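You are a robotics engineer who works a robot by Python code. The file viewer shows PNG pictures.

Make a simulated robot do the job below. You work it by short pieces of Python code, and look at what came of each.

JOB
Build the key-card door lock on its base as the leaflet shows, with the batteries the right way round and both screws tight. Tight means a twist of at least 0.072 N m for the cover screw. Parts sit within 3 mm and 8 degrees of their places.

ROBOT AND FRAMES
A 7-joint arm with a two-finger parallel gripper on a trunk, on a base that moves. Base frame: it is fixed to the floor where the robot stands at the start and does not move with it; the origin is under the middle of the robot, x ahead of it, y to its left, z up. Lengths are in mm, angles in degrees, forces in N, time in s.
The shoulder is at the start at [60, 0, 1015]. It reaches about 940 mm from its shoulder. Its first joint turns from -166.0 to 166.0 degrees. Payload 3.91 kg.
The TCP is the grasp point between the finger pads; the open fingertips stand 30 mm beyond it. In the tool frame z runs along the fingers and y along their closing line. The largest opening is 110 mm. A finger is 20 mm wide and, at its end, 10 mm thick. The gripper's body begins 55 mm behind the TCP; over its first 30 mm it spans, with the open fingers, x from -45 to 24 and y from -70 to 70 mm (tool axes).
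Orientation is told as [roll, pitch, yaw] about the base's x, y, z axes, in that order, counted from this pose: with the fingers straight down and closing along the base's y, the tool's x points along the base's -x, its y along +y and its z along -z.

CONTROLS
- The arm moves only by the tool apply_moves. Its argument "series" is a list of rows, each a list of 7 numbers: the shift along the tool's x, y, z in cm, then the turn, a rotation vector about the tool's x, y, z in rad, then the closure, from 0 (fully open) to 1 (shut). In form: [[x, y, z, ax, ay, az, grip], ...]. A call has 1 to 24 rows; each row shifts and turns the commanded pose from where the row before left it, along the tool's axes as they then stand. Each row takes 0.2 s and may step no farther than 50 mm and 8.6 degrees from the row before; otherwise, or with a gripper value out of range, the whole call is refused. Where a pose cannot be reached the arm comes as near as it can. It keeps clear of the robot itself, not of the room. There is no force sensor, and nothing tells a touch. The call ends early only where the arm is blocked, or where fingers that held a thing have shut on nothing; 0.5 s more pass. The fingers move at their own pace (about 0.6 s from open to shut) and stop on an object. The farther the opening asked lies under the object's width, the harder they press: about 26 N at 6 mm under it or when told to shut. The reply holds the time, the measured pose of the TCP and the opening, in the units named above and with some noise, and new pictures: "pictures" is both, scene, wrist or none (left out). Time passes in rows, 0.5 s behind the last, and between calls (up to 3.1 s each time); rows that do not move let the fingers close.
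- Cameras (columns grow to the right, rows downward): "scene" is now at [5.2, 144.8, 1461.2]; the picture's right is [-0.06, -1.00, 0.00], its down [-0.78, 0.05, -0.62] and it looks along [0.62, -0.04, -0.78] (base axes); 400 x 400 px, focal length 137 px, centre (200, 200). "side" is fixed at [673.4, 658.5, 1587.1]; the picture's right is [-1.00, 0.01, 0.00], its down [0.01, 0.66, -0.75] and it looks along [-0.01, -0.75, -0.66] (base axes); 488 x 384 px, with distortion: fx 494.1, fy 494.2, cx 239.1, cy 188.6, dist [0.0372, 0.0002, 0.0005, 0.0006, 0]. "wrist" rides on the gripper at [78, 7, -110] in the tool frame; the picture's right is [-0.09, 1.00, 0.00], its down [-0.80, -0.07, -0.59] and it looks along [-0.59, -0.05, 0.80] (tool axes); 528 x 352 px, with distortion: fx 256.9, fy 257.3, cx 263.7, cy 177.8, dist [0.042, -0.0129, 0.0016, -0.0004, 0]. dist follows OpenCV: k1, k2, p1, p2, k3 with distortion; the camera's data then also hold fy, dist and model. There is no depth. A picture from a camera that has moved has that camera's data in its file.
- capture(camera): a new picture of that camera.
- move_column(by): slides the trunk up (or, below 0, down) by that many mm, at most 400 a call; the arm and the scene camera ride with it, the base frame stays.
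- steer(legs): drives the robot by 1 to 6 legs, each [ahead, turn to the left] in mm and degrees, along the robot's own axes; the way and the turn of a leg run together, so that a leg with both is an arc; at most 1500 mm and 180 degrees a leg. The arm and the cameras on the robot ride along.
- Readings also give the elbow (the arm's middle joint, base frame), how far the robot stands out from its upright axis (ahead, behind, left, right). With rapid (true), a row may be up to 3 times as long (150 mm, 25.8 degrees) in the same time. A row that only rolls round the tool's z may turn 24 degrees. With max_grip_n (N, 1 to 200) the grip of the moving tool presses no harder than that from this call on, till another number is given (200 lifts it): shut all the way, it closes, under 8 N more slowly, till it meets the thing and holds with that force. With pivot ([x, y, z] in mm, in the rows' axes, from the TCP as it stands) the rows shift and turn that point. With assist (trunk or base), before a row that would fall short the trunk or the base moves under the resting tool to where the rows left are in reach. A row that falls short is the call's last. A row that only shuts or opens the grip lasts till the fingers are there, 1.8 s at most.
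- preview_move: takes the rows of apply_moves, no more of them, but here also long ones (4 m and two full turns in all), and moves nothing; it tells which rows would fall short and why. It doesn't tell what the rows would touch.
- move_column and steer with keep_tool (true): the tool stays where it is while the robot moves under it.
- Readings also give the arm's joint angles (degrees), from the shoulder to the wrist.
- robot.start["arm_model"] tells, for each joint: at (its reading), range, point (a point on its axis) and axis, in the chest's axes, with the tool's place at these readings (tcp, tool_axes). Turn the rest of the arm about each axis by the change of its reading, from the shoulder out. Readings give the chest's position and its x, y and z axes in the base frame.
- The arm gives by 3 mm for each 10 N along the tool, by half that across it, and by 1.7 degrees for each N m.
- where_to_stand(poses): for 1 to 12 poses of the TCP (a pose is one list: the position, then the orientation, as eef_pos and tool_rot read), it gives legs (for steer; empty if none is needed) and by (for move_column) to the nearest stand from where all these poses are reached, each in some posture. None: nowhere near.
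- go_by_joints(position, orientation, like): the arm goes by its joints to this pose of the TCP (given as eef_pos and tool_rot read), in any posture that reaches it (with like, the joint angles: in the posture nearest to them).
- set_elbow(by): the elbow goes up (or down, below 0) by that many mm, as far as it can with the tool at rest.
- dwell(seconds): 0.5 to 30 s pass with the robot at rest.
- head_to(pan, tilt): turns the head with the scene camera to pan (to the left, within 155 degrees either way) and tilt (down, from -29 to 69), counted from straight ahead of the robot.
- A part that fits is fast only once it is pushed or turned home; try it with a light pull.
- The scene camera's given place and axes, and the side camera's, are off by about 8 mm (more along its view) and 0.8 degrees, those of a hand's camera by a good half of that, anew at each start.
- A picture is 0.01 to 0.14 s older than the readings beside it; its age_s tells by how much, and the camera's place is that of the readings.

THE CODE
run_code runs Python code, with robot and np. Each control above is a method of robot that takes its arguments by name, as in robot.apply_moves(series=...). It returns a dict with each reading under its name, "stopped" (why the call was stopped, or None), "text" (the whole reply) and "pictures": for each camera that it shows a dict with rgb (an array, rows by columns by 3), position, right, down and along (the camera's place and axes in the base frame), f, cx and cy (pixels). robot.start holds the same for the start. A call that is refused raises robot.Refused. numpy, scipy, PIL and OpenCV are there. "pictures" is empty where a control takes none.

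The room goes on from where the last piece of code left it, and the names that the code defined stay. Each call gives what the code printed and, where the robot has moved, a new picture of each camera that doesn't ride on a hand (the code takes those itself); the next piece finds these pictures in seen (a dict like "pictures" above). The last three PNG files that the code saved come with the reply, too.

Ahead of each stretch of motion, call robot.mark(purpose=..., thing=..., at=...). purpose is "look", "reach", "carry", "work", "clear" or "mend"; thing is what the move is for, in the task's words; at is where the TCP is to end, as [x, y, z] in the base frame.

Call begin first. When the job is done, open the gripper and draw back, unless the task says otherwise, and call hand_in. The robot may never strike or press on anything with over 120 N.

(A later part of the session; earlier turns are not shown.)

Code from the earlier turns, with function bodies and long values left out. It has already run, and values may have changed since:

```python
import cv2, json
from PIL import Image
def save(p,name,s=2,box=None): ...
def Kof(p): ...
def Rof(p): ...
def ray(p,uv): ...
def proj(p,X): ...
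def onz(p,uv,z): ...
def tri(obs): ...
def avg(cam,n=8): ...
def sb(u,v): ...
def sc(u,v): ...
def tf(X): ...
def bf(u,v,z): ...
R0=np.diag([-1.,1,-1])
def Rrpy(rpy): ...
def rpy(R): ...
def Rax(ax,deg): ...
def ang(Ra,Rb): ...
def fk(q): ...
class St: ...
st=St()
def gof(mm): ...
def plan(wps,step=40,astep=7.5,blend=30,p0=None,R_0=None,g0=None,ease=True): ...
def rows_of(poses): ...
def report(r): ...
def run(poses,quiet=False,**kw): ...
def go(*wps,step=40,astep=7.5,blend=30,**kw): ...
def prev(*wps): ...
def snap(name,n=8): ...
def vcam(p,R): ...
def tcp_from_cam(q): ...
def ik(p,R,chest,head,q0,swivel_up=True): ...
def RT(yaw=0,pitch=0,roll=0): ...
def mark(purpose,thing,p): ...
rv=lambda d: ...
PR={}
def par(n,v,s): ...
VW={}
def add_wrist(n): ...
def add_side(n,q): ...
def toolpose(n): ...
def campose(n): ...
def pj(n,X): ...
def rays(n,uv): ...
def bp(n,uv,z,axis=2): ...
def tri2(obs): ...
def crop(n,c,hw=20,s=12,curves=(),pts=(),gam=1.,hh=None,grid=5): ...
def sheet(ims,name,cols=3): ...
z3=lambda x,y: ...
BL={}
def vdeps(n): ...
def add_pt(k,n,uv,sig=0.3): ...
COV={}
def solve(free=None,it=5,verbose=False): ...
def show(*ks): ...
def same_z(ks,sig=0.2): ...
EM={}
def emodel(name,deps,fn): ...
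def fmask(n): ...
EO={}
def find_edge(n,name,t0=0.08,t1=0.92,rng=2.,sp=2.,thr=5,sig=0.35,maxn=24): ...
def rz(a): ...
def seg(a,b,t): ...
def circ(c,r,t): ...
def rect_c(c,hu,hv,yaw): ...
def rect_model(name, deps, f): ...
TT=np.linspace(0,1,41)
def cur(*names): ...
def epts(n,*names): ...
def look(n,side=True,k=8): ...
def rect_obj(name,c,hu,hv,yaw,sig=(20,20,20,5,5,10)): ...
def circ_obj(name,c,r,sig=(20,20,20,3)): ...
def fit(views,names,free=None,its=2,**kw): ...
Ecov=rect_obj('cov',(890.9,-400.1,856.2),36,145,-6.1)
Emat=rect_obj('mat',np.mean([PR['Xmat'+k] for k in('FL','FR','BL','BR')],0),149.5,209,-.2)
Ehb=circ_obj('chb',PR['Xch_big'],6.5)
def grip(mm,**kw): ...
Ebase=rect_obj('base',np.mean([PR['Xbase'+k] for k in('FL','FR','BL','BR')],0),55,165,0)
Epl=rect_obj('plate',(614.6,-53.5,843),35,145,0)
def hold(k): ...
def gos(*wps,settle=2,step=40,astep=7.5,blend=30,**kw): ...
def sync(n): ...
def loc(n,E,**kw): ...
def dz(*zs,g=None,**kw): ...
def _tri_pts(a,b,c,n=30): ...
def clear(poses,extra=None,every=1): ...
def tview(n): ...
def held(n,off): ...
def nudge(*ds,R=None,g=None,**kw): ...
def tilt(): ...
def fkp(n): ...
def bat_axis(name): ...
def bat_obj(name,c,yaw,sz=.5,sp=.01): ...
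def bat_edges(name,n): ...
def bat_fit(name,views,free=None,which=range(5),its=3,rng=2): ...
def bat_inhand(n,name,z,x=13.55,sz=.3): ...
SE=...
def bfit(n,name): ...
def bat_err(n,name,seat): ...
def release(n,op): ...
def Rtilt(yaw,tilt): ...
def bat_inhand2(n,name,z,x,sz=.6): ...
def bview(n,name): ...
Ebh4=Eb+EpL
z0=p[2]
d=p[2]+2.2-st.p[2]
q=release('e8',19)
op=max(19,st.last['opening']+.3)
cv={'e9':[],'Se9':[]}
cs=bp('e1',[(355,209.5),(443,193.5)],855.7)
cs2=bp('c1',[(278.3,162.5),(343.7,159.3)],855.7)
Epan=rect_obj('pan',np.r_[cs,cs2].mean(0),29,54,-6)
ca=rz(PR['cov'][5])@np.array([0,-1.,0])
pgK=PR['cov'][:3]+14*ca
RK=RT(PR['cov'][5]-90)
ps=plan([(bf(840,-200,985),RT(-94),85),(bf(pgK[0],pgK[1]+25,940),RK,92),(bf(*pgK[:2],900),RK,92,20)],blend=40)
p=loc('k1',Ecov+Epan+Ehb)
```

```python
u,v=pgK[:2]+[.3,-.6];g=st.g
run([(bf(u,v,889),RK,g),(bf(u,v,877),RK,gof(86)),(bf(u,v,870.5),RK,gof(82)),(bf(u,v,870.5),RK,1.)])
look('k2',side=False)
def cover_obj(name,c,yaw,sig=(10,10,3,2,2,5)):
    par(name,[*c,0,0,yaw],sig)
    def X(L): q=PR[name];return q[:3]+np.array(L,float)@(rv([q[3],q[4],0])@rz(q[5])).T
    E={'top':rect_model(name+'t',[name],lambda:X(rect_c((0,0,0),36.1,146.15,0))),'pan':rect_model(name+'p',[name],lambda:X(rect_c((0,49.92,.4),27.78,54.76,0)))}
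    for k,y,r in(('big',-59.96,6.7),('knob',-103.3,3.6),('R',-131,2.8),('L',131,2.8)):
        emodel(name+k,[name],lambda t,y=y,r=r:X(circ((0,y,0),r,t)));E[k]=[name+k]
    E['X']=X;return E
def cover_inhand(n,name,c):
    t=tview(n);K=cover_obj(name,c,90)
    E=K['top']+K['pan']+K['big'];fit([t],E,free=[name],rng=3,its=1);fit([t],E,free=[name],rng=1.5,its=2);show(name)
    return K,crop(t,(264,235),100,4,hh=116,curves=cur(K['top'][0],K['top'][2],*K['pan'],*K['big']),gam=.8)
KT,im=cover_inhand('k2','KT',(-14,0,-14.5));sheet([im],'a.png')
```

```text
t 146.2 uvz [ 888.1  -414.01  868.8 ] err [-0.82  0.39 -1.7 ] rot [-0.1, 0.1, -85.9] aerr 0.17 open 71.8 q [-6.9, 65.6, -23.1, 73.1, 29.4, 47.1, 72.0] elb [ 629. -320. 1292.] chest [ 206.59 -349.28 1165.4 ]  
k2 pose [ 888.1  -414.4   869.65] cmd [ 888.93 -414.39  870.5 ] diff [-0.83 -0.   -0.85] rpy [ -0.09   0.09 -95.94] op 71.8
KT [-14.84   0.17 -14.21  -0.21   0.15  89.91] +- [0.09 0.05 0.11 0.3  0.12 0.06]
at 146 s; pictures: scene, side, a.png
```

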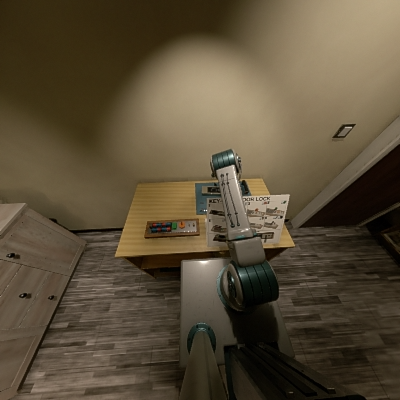

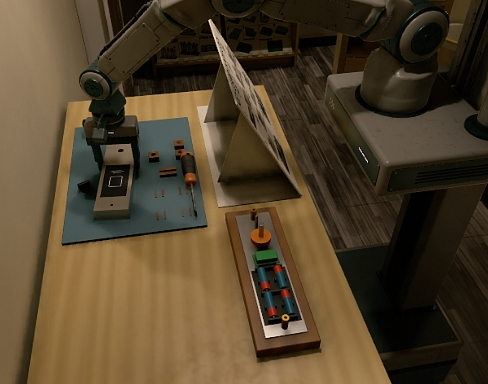

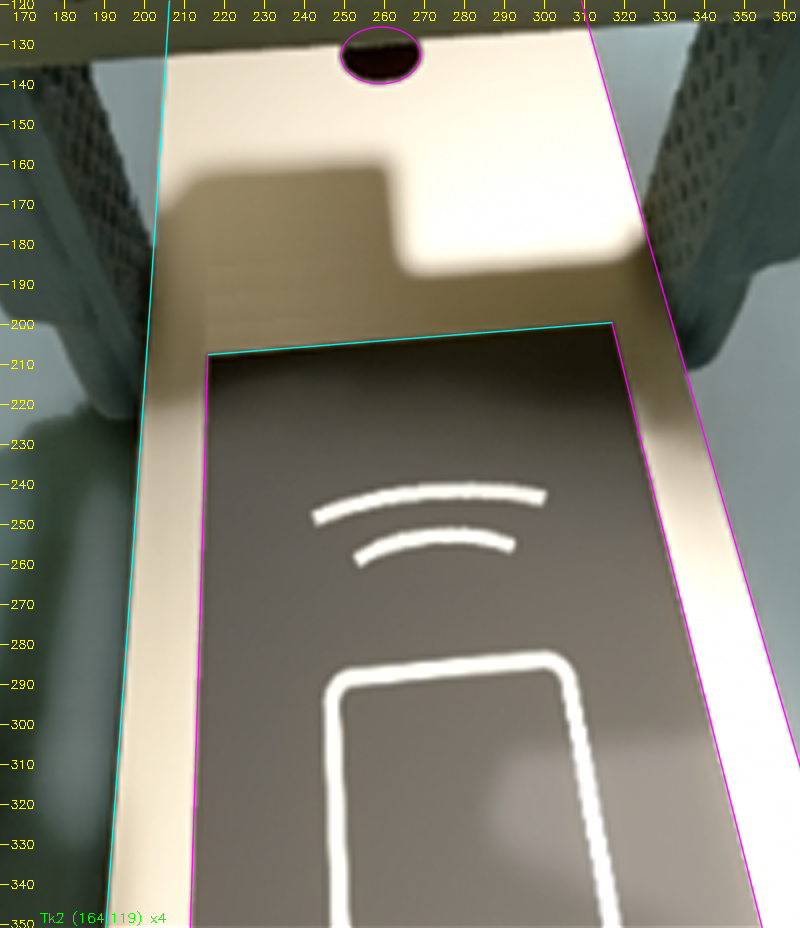

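```python
mark('carry','cover',bf(613.8,-68.2,890))
ex=np.array([(x,y,z) for x in np.linspace(-131,161,8) for y in(-36,36) for z in(14,44)])
ps=plan([(bf(u,v,905),None,0,20),(bf(880,-330,960),RT(-94),0,35),(bf(810,-90,968),RT(-91),0,35),(bf(616,-68,968),RT(-90.1),0,35),(bf(614.2,-68.2,926),RT(-90.1),0,14)],blend=30);clear(ps,extra=ex,every=2)
print(np.array([tf(p_[0]) for p_ in ps])[-8:])
run(ps+[ps[-1]]*2)
look('k3');KT,im=cover_inhand('k3','KT2',PR['KT'][:3])
def cover_world(n,K,name):
    E=[]
    for k in K['top']+K['pan']+K['L']+K['big']+K['R']:
        kk=k+'@'+n;emodel(kk,[name,'dp_'+n,'dr_'+n],lambda t,k=k:toolpose(n)[0]+EM[k][1](t)@(toolpose(n)[1]@R0).T);E.append(kk)
    return E
Ew_=cover_world('k3',KT,'KT2')
sheet([crop('k3',(264,235),264,3,hh=116,curves=cur(Ebase[0],Ebase[2],Emat[3]),gam=.8)],'a.png')
sheet([crop('Sk3',(275,290),50,8,hh=75,curves=cur(*Ew_,*Epl),gam=.7)],'b.png')
```

```text
min clearance hand/wrist/arm [ 66. 131. 118.] ik err 0.0 q end [-39.  39.  -0. 117.   0.  24. 129.] q7 90.0 129.0 q6min 24.0 q4min 74.0
[[730.54 -80.99 968.  ]
 [696.85 -77.17 968.  ]
 [663.17 -73.35 968.  ]
 [630.11 -69.61 967.34]
 [617.53 -68.27 957.9 ]
 [615.07 -68.1  946.32]
 [614.49 -68.17 932.77]
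 [614.2  -68.2  926.  ]]
t 151.1 uvz [613.25 -68.94 928.  ] err [-0.95 -0.74  2.  ] rot [-0.3, 0.2, -80.1] aerr 0.36 open 71.8 q [-56.1, 40.8, -21.3, 117.1, 31.5, 27.7, 101.5] elb [ 433. -128. 1430.] chest [ 206.64 -348.98 1165.  ]  
k3 pose [613.48 -69.11 928.17] cmd [614.2 -68.2 926. ] diff [-0.72 -0.91  2.17] rpy [ -0.26   0.17 -90.08] op 71.8
KT2 [-14.91   0.15 -14.11   0.14   0.35  89.96] +- [0.09 0.05 0.12 0.31 0.13 0.06]
at 151 s; pictures: scene, side, a.png, b.png
```

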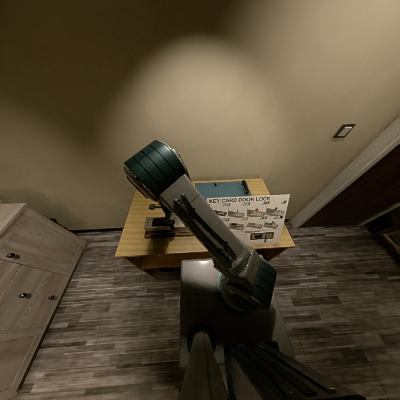

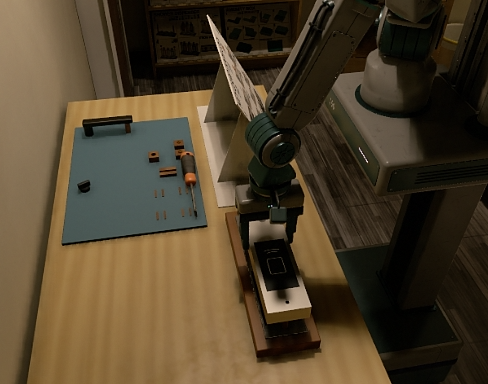

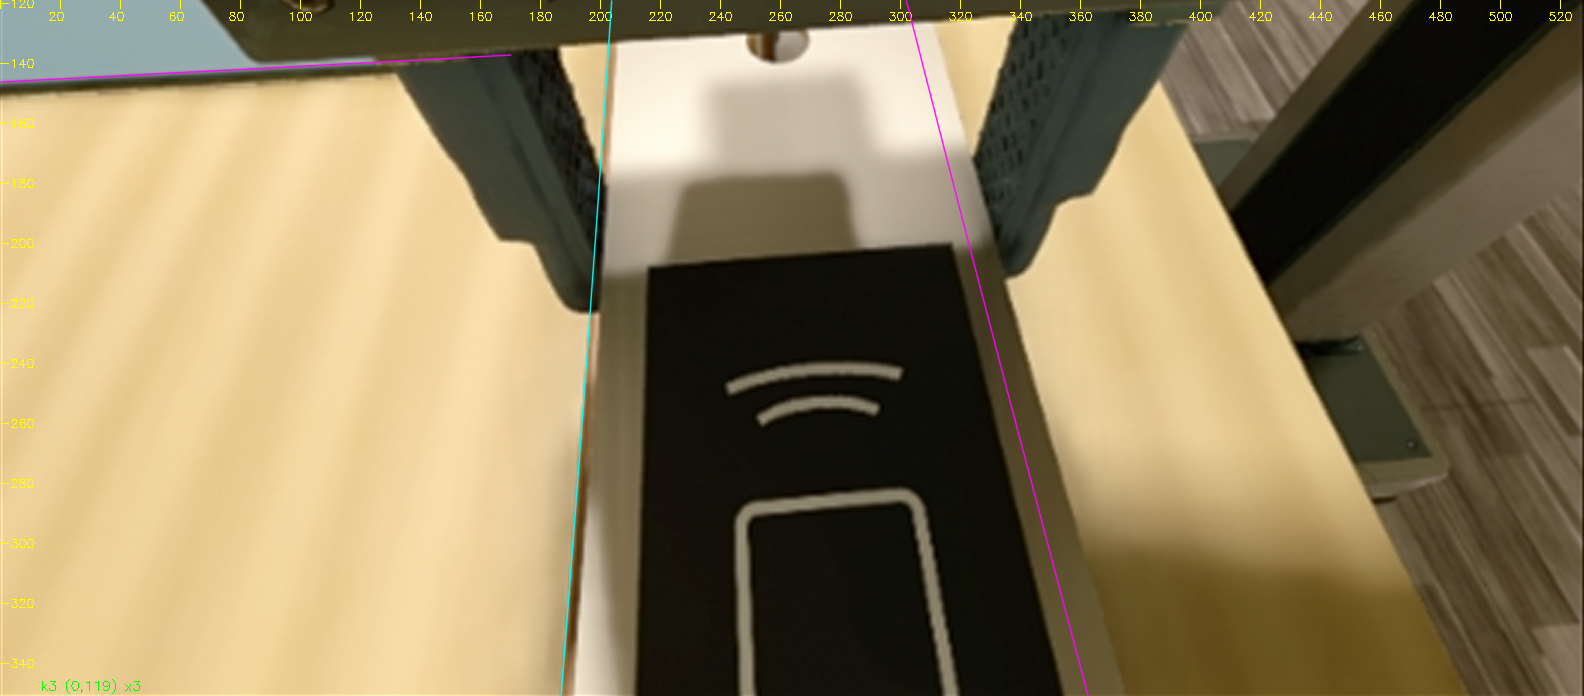

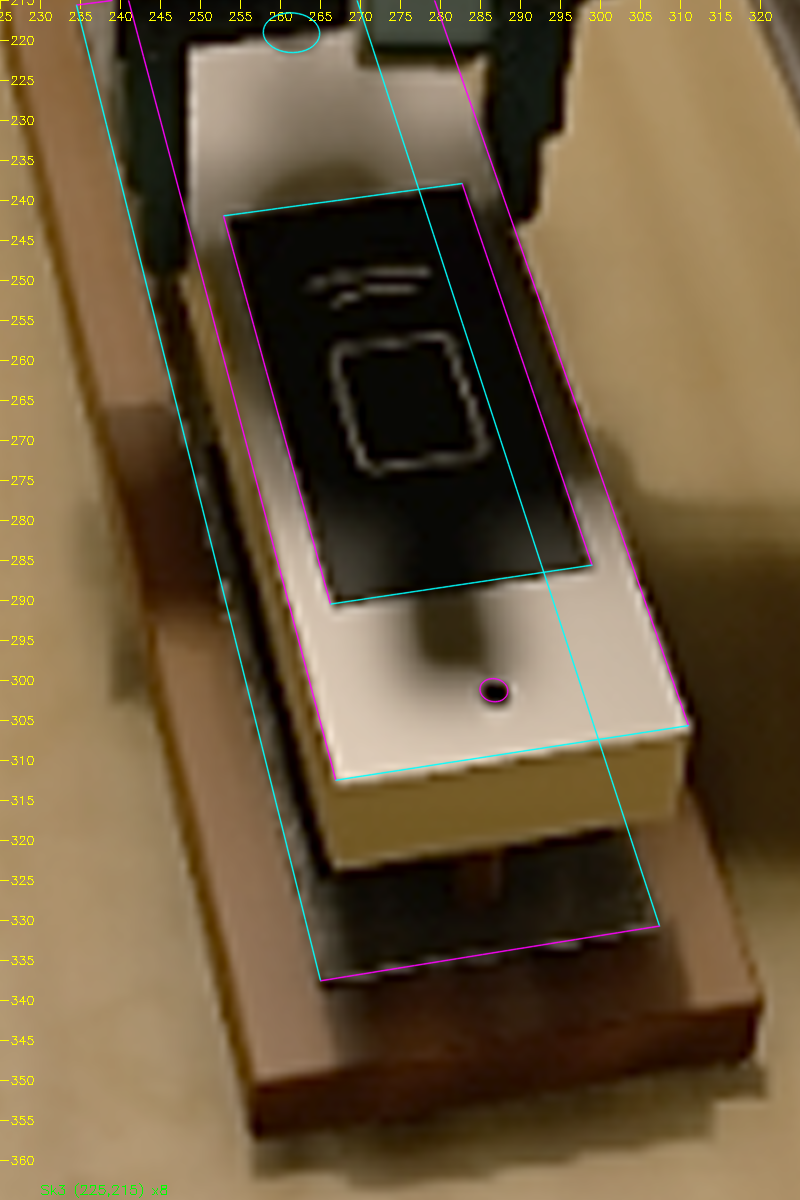

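```python
par('matL',[-205,826,0],[5,3,1]);emodel('matL',['matL'],lambda t:seg((712,PR['matL'][0],PR['matL'][1]),(862,PR['matL'][0]+150*np.radians(PR['matL'][2]),PR['matL'][1]),t))
print(bp('k3',[(386,146),(440,254),(487,350)],823))
par('tabF',[bp('k3',[(440,254)],823)[0],823,0],[5,3,1]);emodel('tabF',['tabF'],lambda t:seg((PR['tabF'][0]+150*np.radians(PR['tabF'][2]),-220,PR['tabF'][1]),(PR['tabF'][0]-150*np.radians(PR['tabF'][2]),80,PR['tabF'][1]),t))
vs=['b3','b4','b5','c4','c5','c6','e4','e5','e9']
for i in range(2):
    for n in vs: find_edge(n,'tabF',0,1,rng=2.5-i);find_edge(n,'matL',0,1,rng=1.5)
    solve(['matL','tabF'])
show('matL','tabF');print([ (n,len(EO.get((n,'matL'),[]))) for n in vs])
CT_=np.array([613.95,-53.4,875.7])
def cover_loc(n,side=True):
    if n not in VW: look(n)
    K,im=cover_inhand(n,'KT'+n,PR['KT2'][:3]);name='KT'+n;E=cover_world(n,K,name)
    for i in range(2):
        for k in(Ebase[2],'tabF','matL'): find_edge(n,k,0,1,rng=2-.7*i,maxn=40)
        for k,a,b in((E[0],.02,.45),(E[2],.6,.98),(E[3],.1,.9),(E[4],.1,.9),(E[5],.1,.9),(E[6],.1,.9),(E[7],.1,.9)): find_edge('S'+n,k,a,b,rng=1.2)
        solve(['dp_'+n,'dr_'+n,name])
    p,R=toolpose(n);Wd=lambda L:p+K['X'](L)@(R@R0).T
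    print('tool',p,'vs cmd',p-tf(st.p),rpy(R),COV['dp_'+n])
    e=Wd([(0,-60,0),(0,-131,0),(0,131,0)])-(CT_+np.array([(-.08,-60,0),(-.17,-131,0),(.17,131,0)]));print('spindle hole, R, L offsets',e);return e,im
e,im=cover_loc('k3')
sheet([crop('k3',(258,135),20,16,gam=.8,curves=[rect_c(PR['Xsp2'],4,4,0)]),crop('k3',(70,145),40,8,curves=cur('matL'))],'a.png')
```

```text
[[ 468.52 -171.05  823.  ]
 [ 468.89  -50.29  823.  ]
 [ 470.12   14.91  823.  ]]
matL [-205.  826.    0.] +- [5. 3. 1.]
tabF [462.21 815.02  -0.18] +- [0.32 0.37 0.03]
[('b3', 0), ('b4', 0), ('b5', 0), ('c4', 0), ('c5', 0), ('c6', 0), ('e4', 0), ('e5', 0), ('e9', 0)]
KTk3 [-14.9    0.15 -14.14   0.07   0.33  89.95] +- [0.09 0.05 0.12 0.31 0.13 0.06]
tool [613.41 -67.98 928.67] vs cmd [-0.79  0.22  2.67] [ -0.25   0.17 -90.09] [0.09 0.2  0.14]
spindle hole, R, L offsets [[-0.48  0.44 38.66]
 [-0.53  0.44 38.33]
 [-0.35  0.44 39.56]]
at 151 s; pictures: a.png
```

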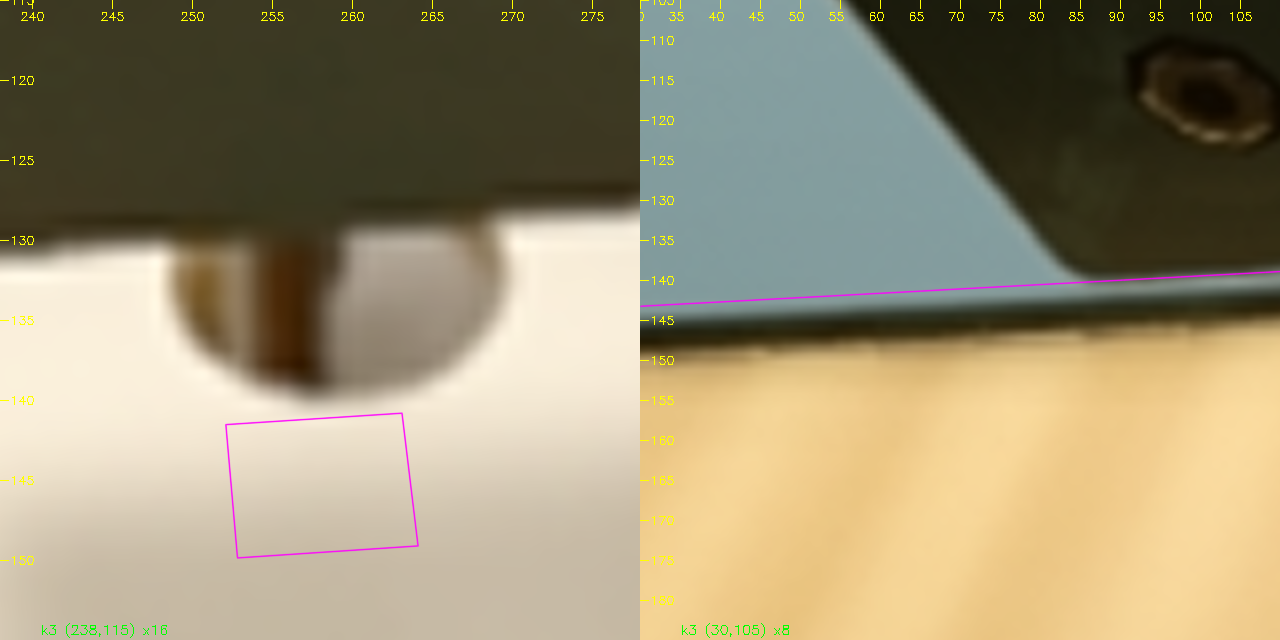

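```python
PR['matL'][:]=[PR['mat'][1]+PR['mat'][4]+.3,PR['mat'][2],-.1];print(PR['matL'])
nudge((.6,-.3,-5),(0,0,-3.5),R=RT(-90.1,-.35,.15))
e,im=cover_loc('k4')
sheet([crop('k4',(258,135),20,16,gam=.8,curves=[rect_c(PR['Xsp2'],4,4,0)]),crop('k4',(70,145),40,8,curves=cur('matL'))],'a.png')
```

```text
[-204.41  824.79   -0.1 ]
t 151.9 uvz [614.58 -68.87 919.  ] err [-0.22 -0.37  1.5 ] rot [0.3, -0.3, -80.2] aerr 0.19 open 71.8 q [-56.2, 42.2, -21.2, 116.7, 31.7, 26.6, 101.7] elb [ 429. -121. 1425.] chest [ 206.92 -349.13 1165.  ]  
k4 pose [614.38 -68.99 918.71] cmd [614.8 -68.5 917.5] diff [-0.42 -0.49  1.21] rpy [  0.28  -0.35 -90.14] op 71.8
KTk4 [-14.92   0.15 -14.11   0.12   0.25  89.96] +- [0.09 0.05 0.13 0.31 0.14 0.06]
tool [614.63 -68.02 919.4 ] vs cmd [-0.17  0.48  1.9 ] [  0.35  -0.39 -90.12] [0.09 0.2  0.14]
spindle hole, R, L offsets [[ 0.87  0.32 30.09]
 [ 0.76  0.32 30.63]
 [ 1.15  0.31 28.63]]
at 152 s; pictures: scene, side, a.png
```

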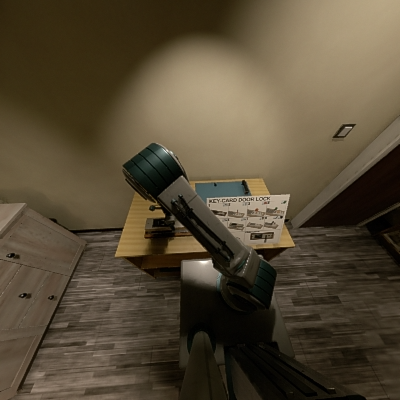

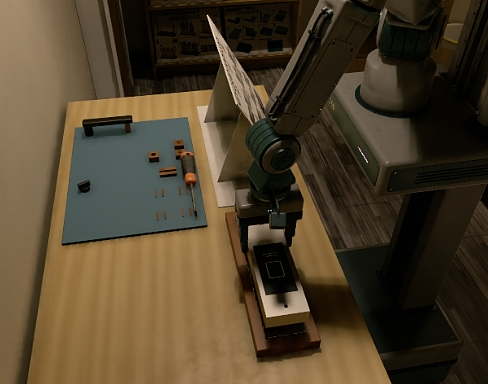

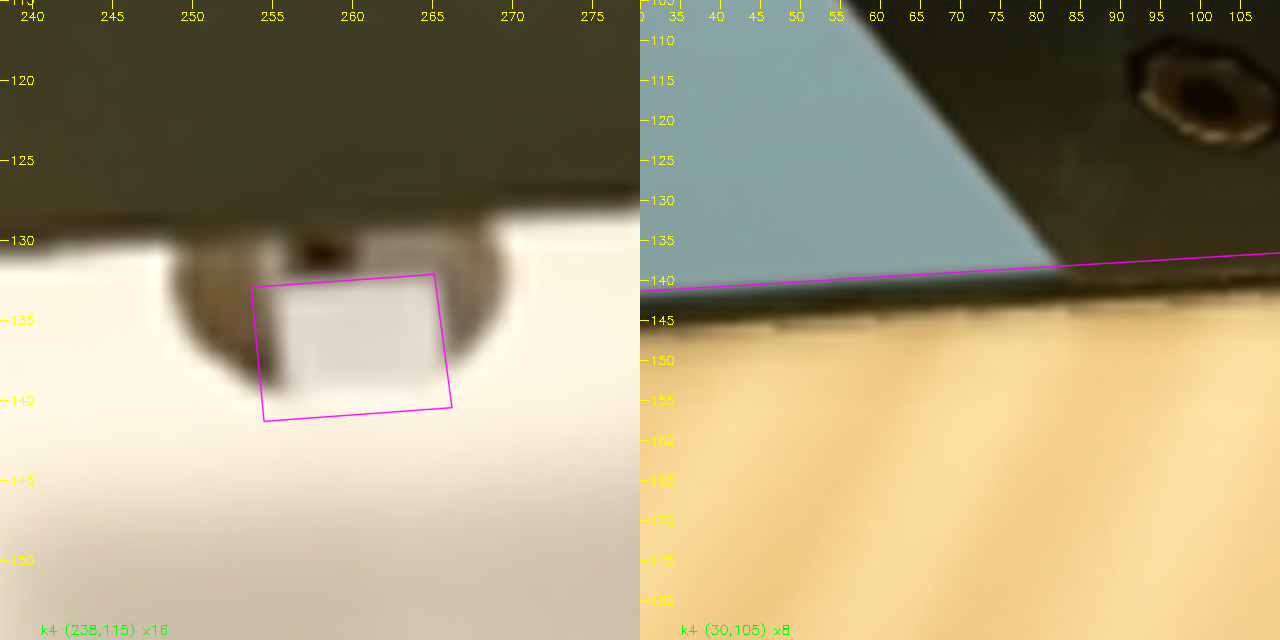

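```python
mark('work','cover',bf(613.8,-68.2,890))
nudge((-.8,-.2,-.7),(0,0,-3),(0,0,-5),(0,0,-7),(0,0,-5),(0,0,-2),R=RT(-90.05,-.08,0))
e,im=cover_loc('k5');tilt()
sheet([crop('k5',(258,135),20,16,gam=.8,curves=[rect_c(PR['Xsp2'],4,4,0)]),crop('Sk5',(285,325),40,8,curves=cur(*Epl),gam=.6)],'a.png')
```

```text
t 153.3 uvz [613.29 -69.86 895.3 ] err [-0.71 -1.16  0.5 ] rot [-0.2, 0.1, -80.1] aerr 0.27 open 71.8 q [-53.6, 44.9, -18.3, 116.3, 33.6, 24.1, 99.5] elb [ 450. -120. 1405.] chest [ 206.64 -348.98 1165.  ]  
k5 pose [613.24 -69.67 895.14] cmd [614.  -68.7 894.8] diff [-0.76 -0.97  0.34] rpy [ -0.24   0.07 -90.11] op 71.8
KTk5 [-14.91   0.15 -14.12  -0.04   0.21  89.93] +- [0.09 0.05 0.12 0.31 0.12 0.06]
tool [613.76 -68.71 895.59] vs cmd [-0.24 -0.01  0.79] [ -0.2    0.03 -90.09] [0.1  0.19 0.13]
spindle hole, R, L offsets [[-0.13 -0.32  5.75]
 [-0.21 -0.32  5.65]
 [ 0.09 -0.33  6.01]]
  tilt [2. 3.]
at 153 s; pictures: scene, side, a.png
```

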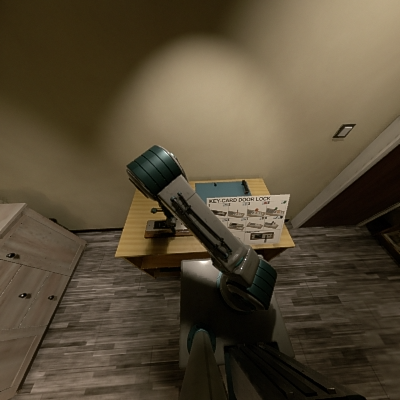

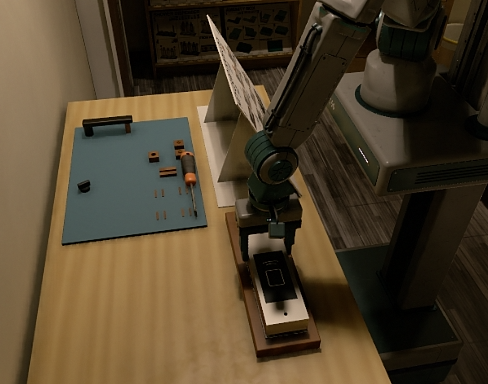

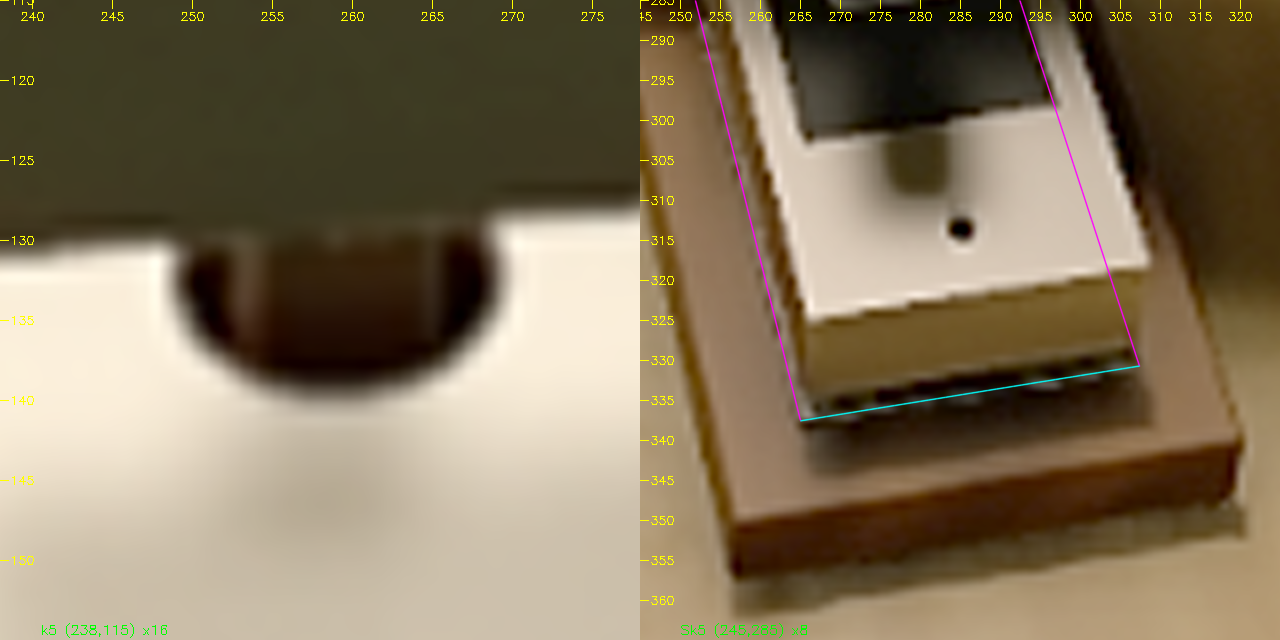

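```python
nudge((.1,.3,-1),(0,0,-2.5),(0,0,-2.5),(0,0,-1.2),R=RT(-90.0,-.08,0))
e,im=cover_loc('k6');tilt()
sheet([crop('k6',(258,135),20,16,gam=.8,curves=[rect_c(PR['Xsp2'],4,4,0)]),crop('Sk6',(285,325),40,8,curves=cur(*Epl),gam=.6)],'a.png')
```

```text
t 154.2 uvz [614.35 -68.42 890.7 ] err [ 0.25 -0.02  3.1 ] rot [-0.2, 0.1, -80.1] aerr 0.29 open 71.8 q [-53.3, 45.7, -17.8, 116.0, 34.0, 23.4, 99.3] elb [ 453. -117. 1403.] chest [ 206.64 -348.98 1165.  ]  
k6 pose [614.7  -69.09 890.73] cmd [614.1 -68.4 887.6] diff [ 0.6  -0.69  3.13] rpy [ -0.19   0.08 -90.04] op 71.8
KTk6 [-14.93   0.15 -14.09  -0.05   0.23  89.94] +- [0.09 0.05 0.12 0.3  0.12 0.06]
tool [614.95 -68.17 890.  ] vs cmd [0.85 0.23 2.4 ] [ -0.09   0.02 -90.02] [0.1  0.19 0.13]
spindle hole, R, L offsets [[1.12 0.24 0.19]
 [1.12 0.24 0.08]
 [1.12 0.24 0.49]]
  tilt [2. 3.]
at 154 s; pictures: scene, side, a.png
```

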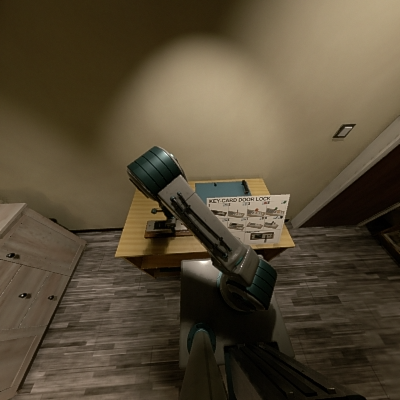

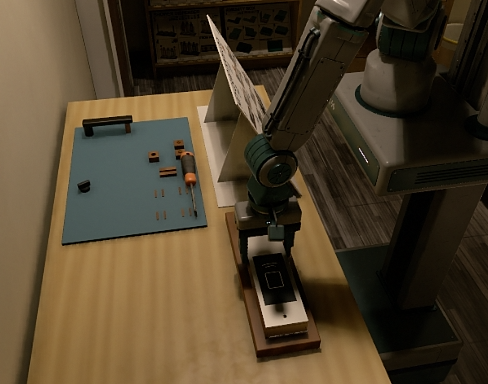

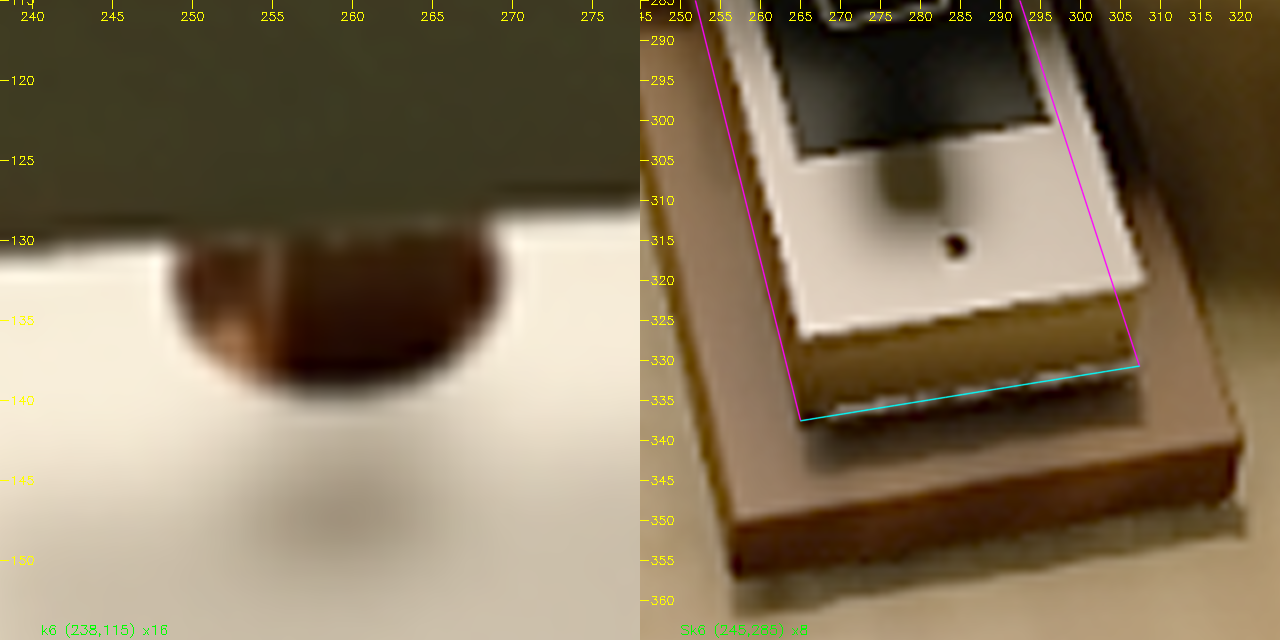

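```python
nudge((-1.1,-.2,1.0),(0,0,0))
e,im=cover_loc('k7');tilt()
sheet([crop('k7',(258,135),20,16,gam=.8),crop('Sk7',(285,325),40,8,curves=cur(*Epl),gam=.6)],'a.png')
```

```text
t 154.8 uvz [612.87 -68.77 890.2 ] err [-0.13 -0.17  1.6 ] rot [-0.2, 0.2, -80.1] aerr 0.36 open 71.8 q [-53.2, 45.6, -17.7, 116.3, 34.0, 23.2, 99.1] elb [ 454. -116. 1406.] chest [ 206.62 -349.08 1165.  ]  
k7 pose [613.1  -69.63 889.7 ] cmd [613.  -68.6 888.6] diff [ 0.1  -1.03  1.1 ] rpy [ -0.17   0.14 -90.09] op 71.8
KTk7 [-14.91   0.14 -14.13  -0.01   0.24  89.93] +- [0.09 0.05 0.12 0.3  0.12 0.06]
tool [613.58 -68.63 889.98] vs cmd [ 0.58 -0.03  1.38] [ -0.06   0.12 -90.05] [0.1  0.19 0.13]
spindle hole, R, L offsets [[-0.26 -0.2   0.1 ]
 [-0.29 -0.2  -0.1 ]
 [-0.21 -0.2   0.65]]
  tilt [0. 2.]
at 155 s; pictures: scene, side, a.png
```

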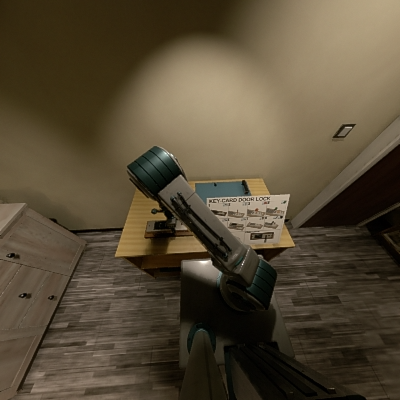

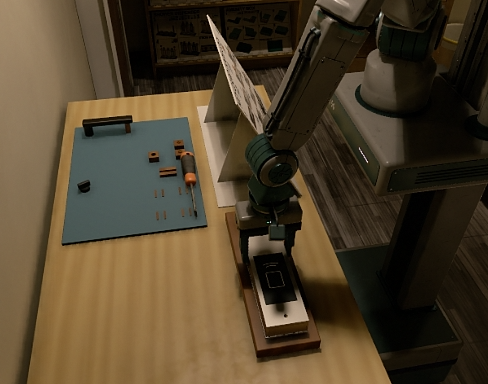

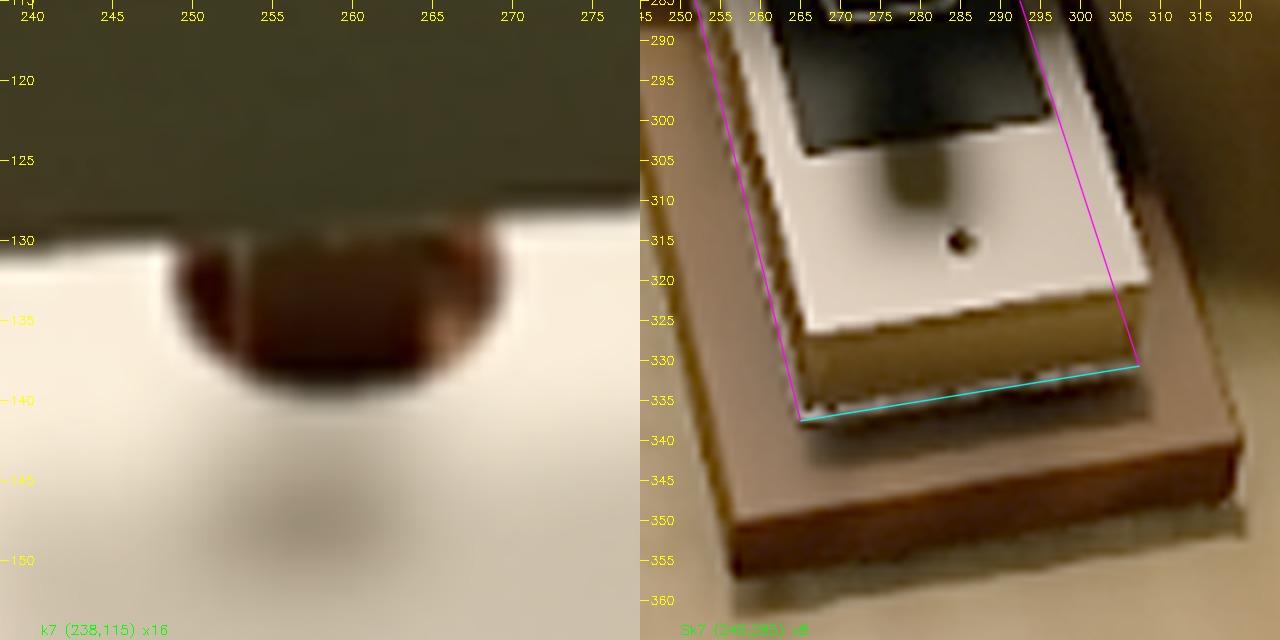

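```python
nudge((.2,.2,-1.5),(.2,.2,-2.5))
e,im=cover_loc('k8');tilt()
assert np.abs(e[:,:2]).max()<.6
mark('clear','cover',bf(620,-100,965))
p0=st.p+bf(-.2,-.2,4.3)
run([(p0,st.R,1.),(p0,st.R,gof(88))])
go((bf(613.8,-68.5,925),None,88,18),(bf(628,-125,960),RT(-80),75),blend=15)
KP=cover_obj('KP',CT_,-.07,(2,2,.5,.1,.1,1))
look('k9');
for i in range(2):
    for k in Ebase+['tabF']+KP['top']+KP['pan']: find_edge('k9',k,0,1,rng=2-.5*i)
    for k in [KP['top'][0],KP['top'][2],KP['top'][3]]+KP['pan']: find_edge('Sk9',k,rng=1.2)
    find_edge('k9',KP['R'][0],0,.95,rng=1.2,sp=1)
    solve(['dp_k9','dr_k9','KP'])
show('KP')
sheet([crop('k9',(284,235),100,4,hh=116,gam=.8),crop('k9',KP['X']((0,-117,0)),29,16,gam=1,curves=cur(*KP['R'],*KP['knob'])+[circ(PR['XpostR'],2.5,TT)])],'a.png')
```

```text
t 155.3 uvz [612.75 -68.85 890.1 ] err [-0.65 -0.65  5.5 ] rot [-0.2, 0.2, -80.1] aerr 0.36 open 71.8 q [-53.2, 45.7, -17.6, 116.1, 34.1, 23.2, 99.1] elb [ 452. -119. 1405.] chest [ 205.92 -350.18 1165.3 ]  
k8 pose [612.96 -69.67 889.63] cmd [613.4 -68.2 884.6] diff [-0.44 -1.47  5.03] rpy [ -0.16   0.16 -90.09] op 71.8
KTk8 [-14.93   0.14 -14.1   -0.05   0.21  89.93] +- [0.09 0.05 0.12 0.3  0.12 0.06]
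tool [613.33 -68.74 889.95] vs cmd [-0.07 -0.54  5.35] [ -0.07   0.13 -90.04] [0.1  0.19 0.13]
spindle hole, R, L offsets [[-0.51 -0.29  0.1 ]
 [-0.53 -0.29 -0.1 ]
 [-0.47 -0.29  0.63]]
  tilt [-7. -3.]
t 156.0 uvz [612.77 -68.75 889.9 ] err [-0.43 -0.35  1.  ] rot [-0.2, 0.2, -80.1] aerr 0.36 open 87.9 q [-53.2, 45.6, -17.6, 116.3, 34.1, 23.1, 99.1] elb [ 452. -119. 1405.] chest [ 205.56 -350.52 1164.8 ]  
t 157.5 uvz [ 629.95 -126.21  963.4 ] err [ 1.95 -1.21  3.4 ] rot [0.1, 0.4, -70.1] aerr 0.42 open 74.9 q [-48.7, 34.5, -21.1, 120.9, 26.0, 28.7, 88.3] elb [ 436. -176. 1459.] chest [ 205.62 -350.73 1164.9 ]  
k9 pose [ 630.3  -126.59  962.53] cmd [ 628. -125.  960.] diff [ 2.3  -1.59  2.53] rpy [  0.09   0.36 -80.14] op 74.9
KP [613.29 -54.17 875.67  -0.06   0.03  -0.11] +- [0.07 0.2  0.23 0.06 0.09 0.05]
at 157 s; pictures: scene, side, a.png
```

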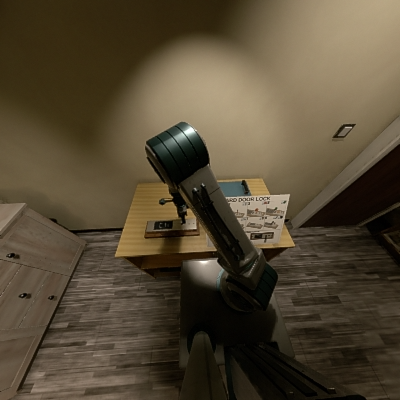

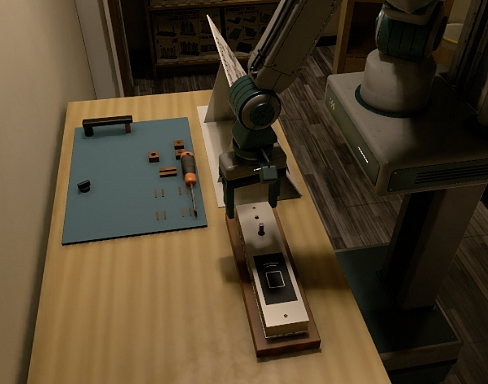

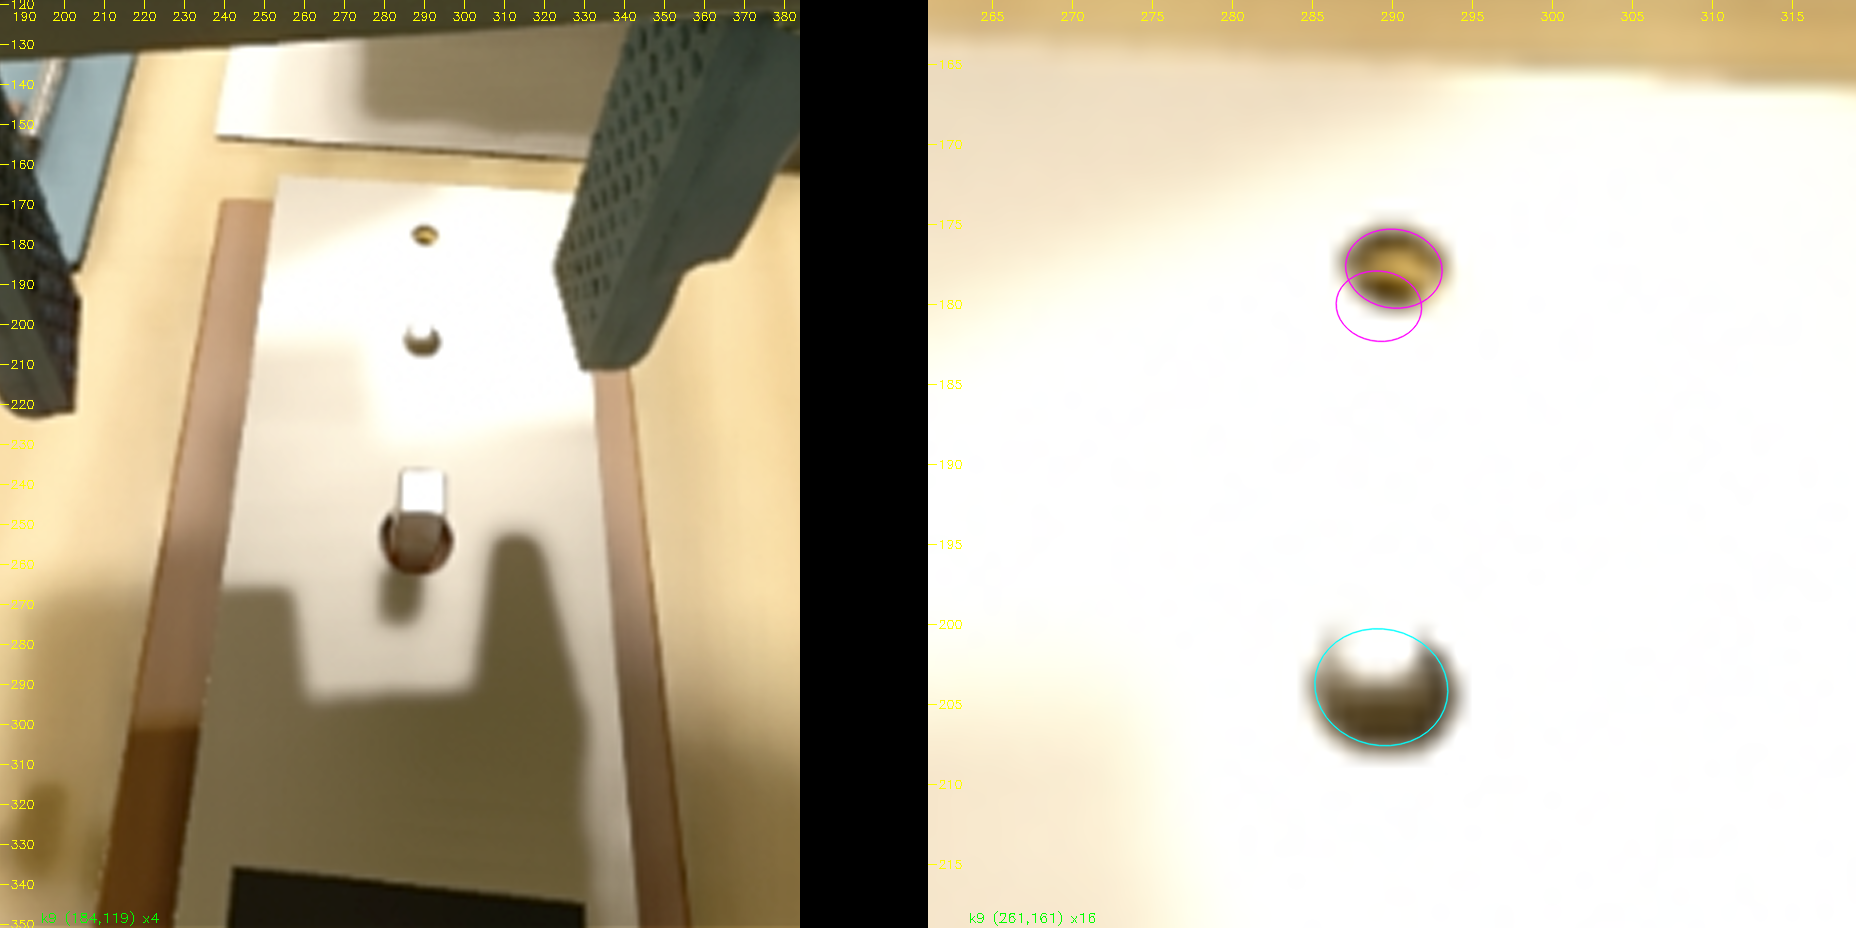

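```python
show('bL','bR','XscrL','XscrR')
def head(c,r,z0,z1): return [circ((*c[:2],z1),r,TT),circ((*c[:2],z0),r,TT)]
zb=PR['bR'][2]
sheet([crop(n,PR[b][:3],14,16,gam=.8,curves=head(PR[b],4.75,zb,zb+3.5) if k else ()) for k in(0,1) for n,b in(('b2','bR'),('g2','bL'),('k1','bL'),('d5','bR'))],'a.png',4)
sR=PR['bR'][:3].copy()
ps=plan([(bf(790,-200,960),RT(-45),30),(bf(785,-440,925),RT(5),20),(bf(sR[0]+1,sR[1],888),RT(12),20,20)],blend=50);clear(ps+[(bf(sR[0],sR[1],871),RT(12),0)],every=2)
for y in(25,15,0,-45,-90,-135,-160): print(y,end=' ');clear([(bf(613.7,-184.4,907),RT(y),0)])
```

```text
bL [ 742.89 -449.11  840.28   11.83   11.79   -0.3 ] +- [0.13 0.13 0.18 0.02 0.02 0.09]
bR [ 742.85 -488.99  840.25   11.83   11.73   -0.1 ] +- [0.14 0.13 0.17 0.01 0.02 0.08]
XscrL [ 743.27 -449.2   842.45] +- [0.2  0.2  0.92]
XscrR [ 743.28 -489.55  841.82] +- [0.21 0.3  0.98]
min clearance hand/wrist/arm [28. 51. 35.] ik err 0.0 q end [ 17.  50.  -0. 105.   0.  25. -28.] q7 -28.0 96.0 q6min 25.0 q4min 99.0
25 min clearance hand/wrist/arm [21. 17. 27.] ik err 0.0 q end [-25.  38.  -0. 128.   0.  14.   0.] q7 0.0 0.0 q6min 14.0 q4min 128.0
15 min clearance hand/wrist/arm [10. 17. 27.] ik err 0.0 q end [-25.  38.  -0. 128.   0.  14.  10.] q7 10.0 10.0 q6min 14.0 q4min 128.0
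0 min clearance hand/wrist/arm [ 8. 17. 27.] ik err 0.0 q end [-25.  38.  -0. 128.   0.  14.  25.] q7 25.0 25.0 q6min 14.0 q4min 128.0
-45 min clearance hand/wrist/arm [ 4. 17. 27.] ik err 0.0 q end [-25.  38.  -0. 128.   0.  14.  70.] q7 70.0 70.0 q6min 14.0 q4min 128.0
-90 min clearance hand/wrist/arm [10. 17. 27.] ik err 0.0 q end [-25.  38.  -0. 128.   0.  14. 115.] q7 115.0 115.0 q6min 14.0 q4min 128.0
-135 min clearance hand/wrist/arm [ 9. 17. 27.] ik err 0.0 q end [-25.  38.  -0. 128.   0.  14. 160.] q7 160.0 160.0 q6min 14.0 q4min 128.0
-160 min clearance hand/wrist/arm [ 4. 17. 27.] ik err 0.1 q end [-30.  38.  -6. 128.  14.  14. 172.] q7 172.0 172.0 q6min 14.0 q4min 128.0
at 157 s; pictures: a.png
```

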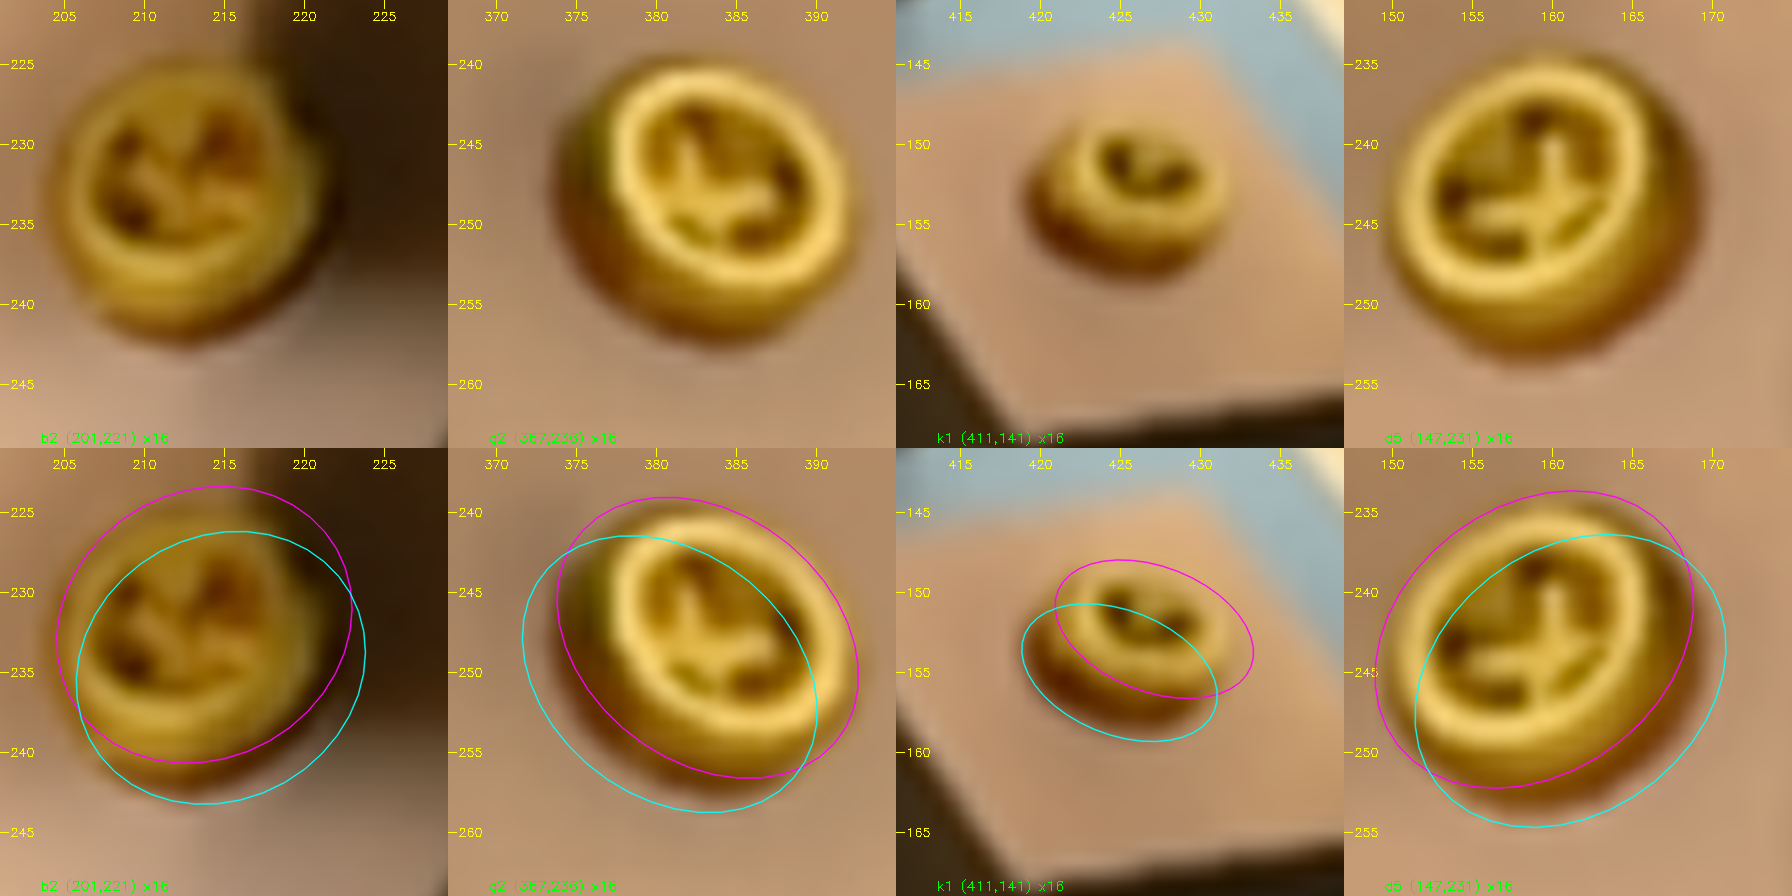

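```python
import inspect
print(len(ps), tf(ps[-1][0]))
```

```text
17 [ 743.85 -488.99  888.  ]
at 157 s; pictures: none, as the robot has not moved
```

```python
a=avg('side',6); b=avg('scene',6)
Image.fromarray(cv2.resize(a,None,fx=2.5,fy=2.5,interpolation=cv2.INTER_CUBIC)).save('a.png')
Image.fromarray(cv2.resize(b,None,fx=2.5,fy=2.5,interpolation=cv2.INTER_CUBIC)).save('b.png')
print(list(VW.keys()))
print(st.last['text'])
```

```text
Traceback (most recent call last):
  File "code108", line 2, in <module>
    Image.fromarray(cv2.resize(a,None,fx=2.5,fy=2.5,interpolation=cv2.INTER_CUBIC)).save('a.png')
                    ~~~~~~~~~~^^^^^^^^^^^^^^^^^^^^^^^^^^^^^^^^^^^^^^^^^^^^^^^^^^^^
cv2.error: OpenCV(4.12.0) :-1: error: (-5:Bad argument) in function 'resize'
> Overload resolution failed:
>  - src is not a numpy array, neither a scalar
>  - Expected Ptr<cv::UMat> for argument 'src'
at 157 s; pictures: none, as the robot has not moved
```

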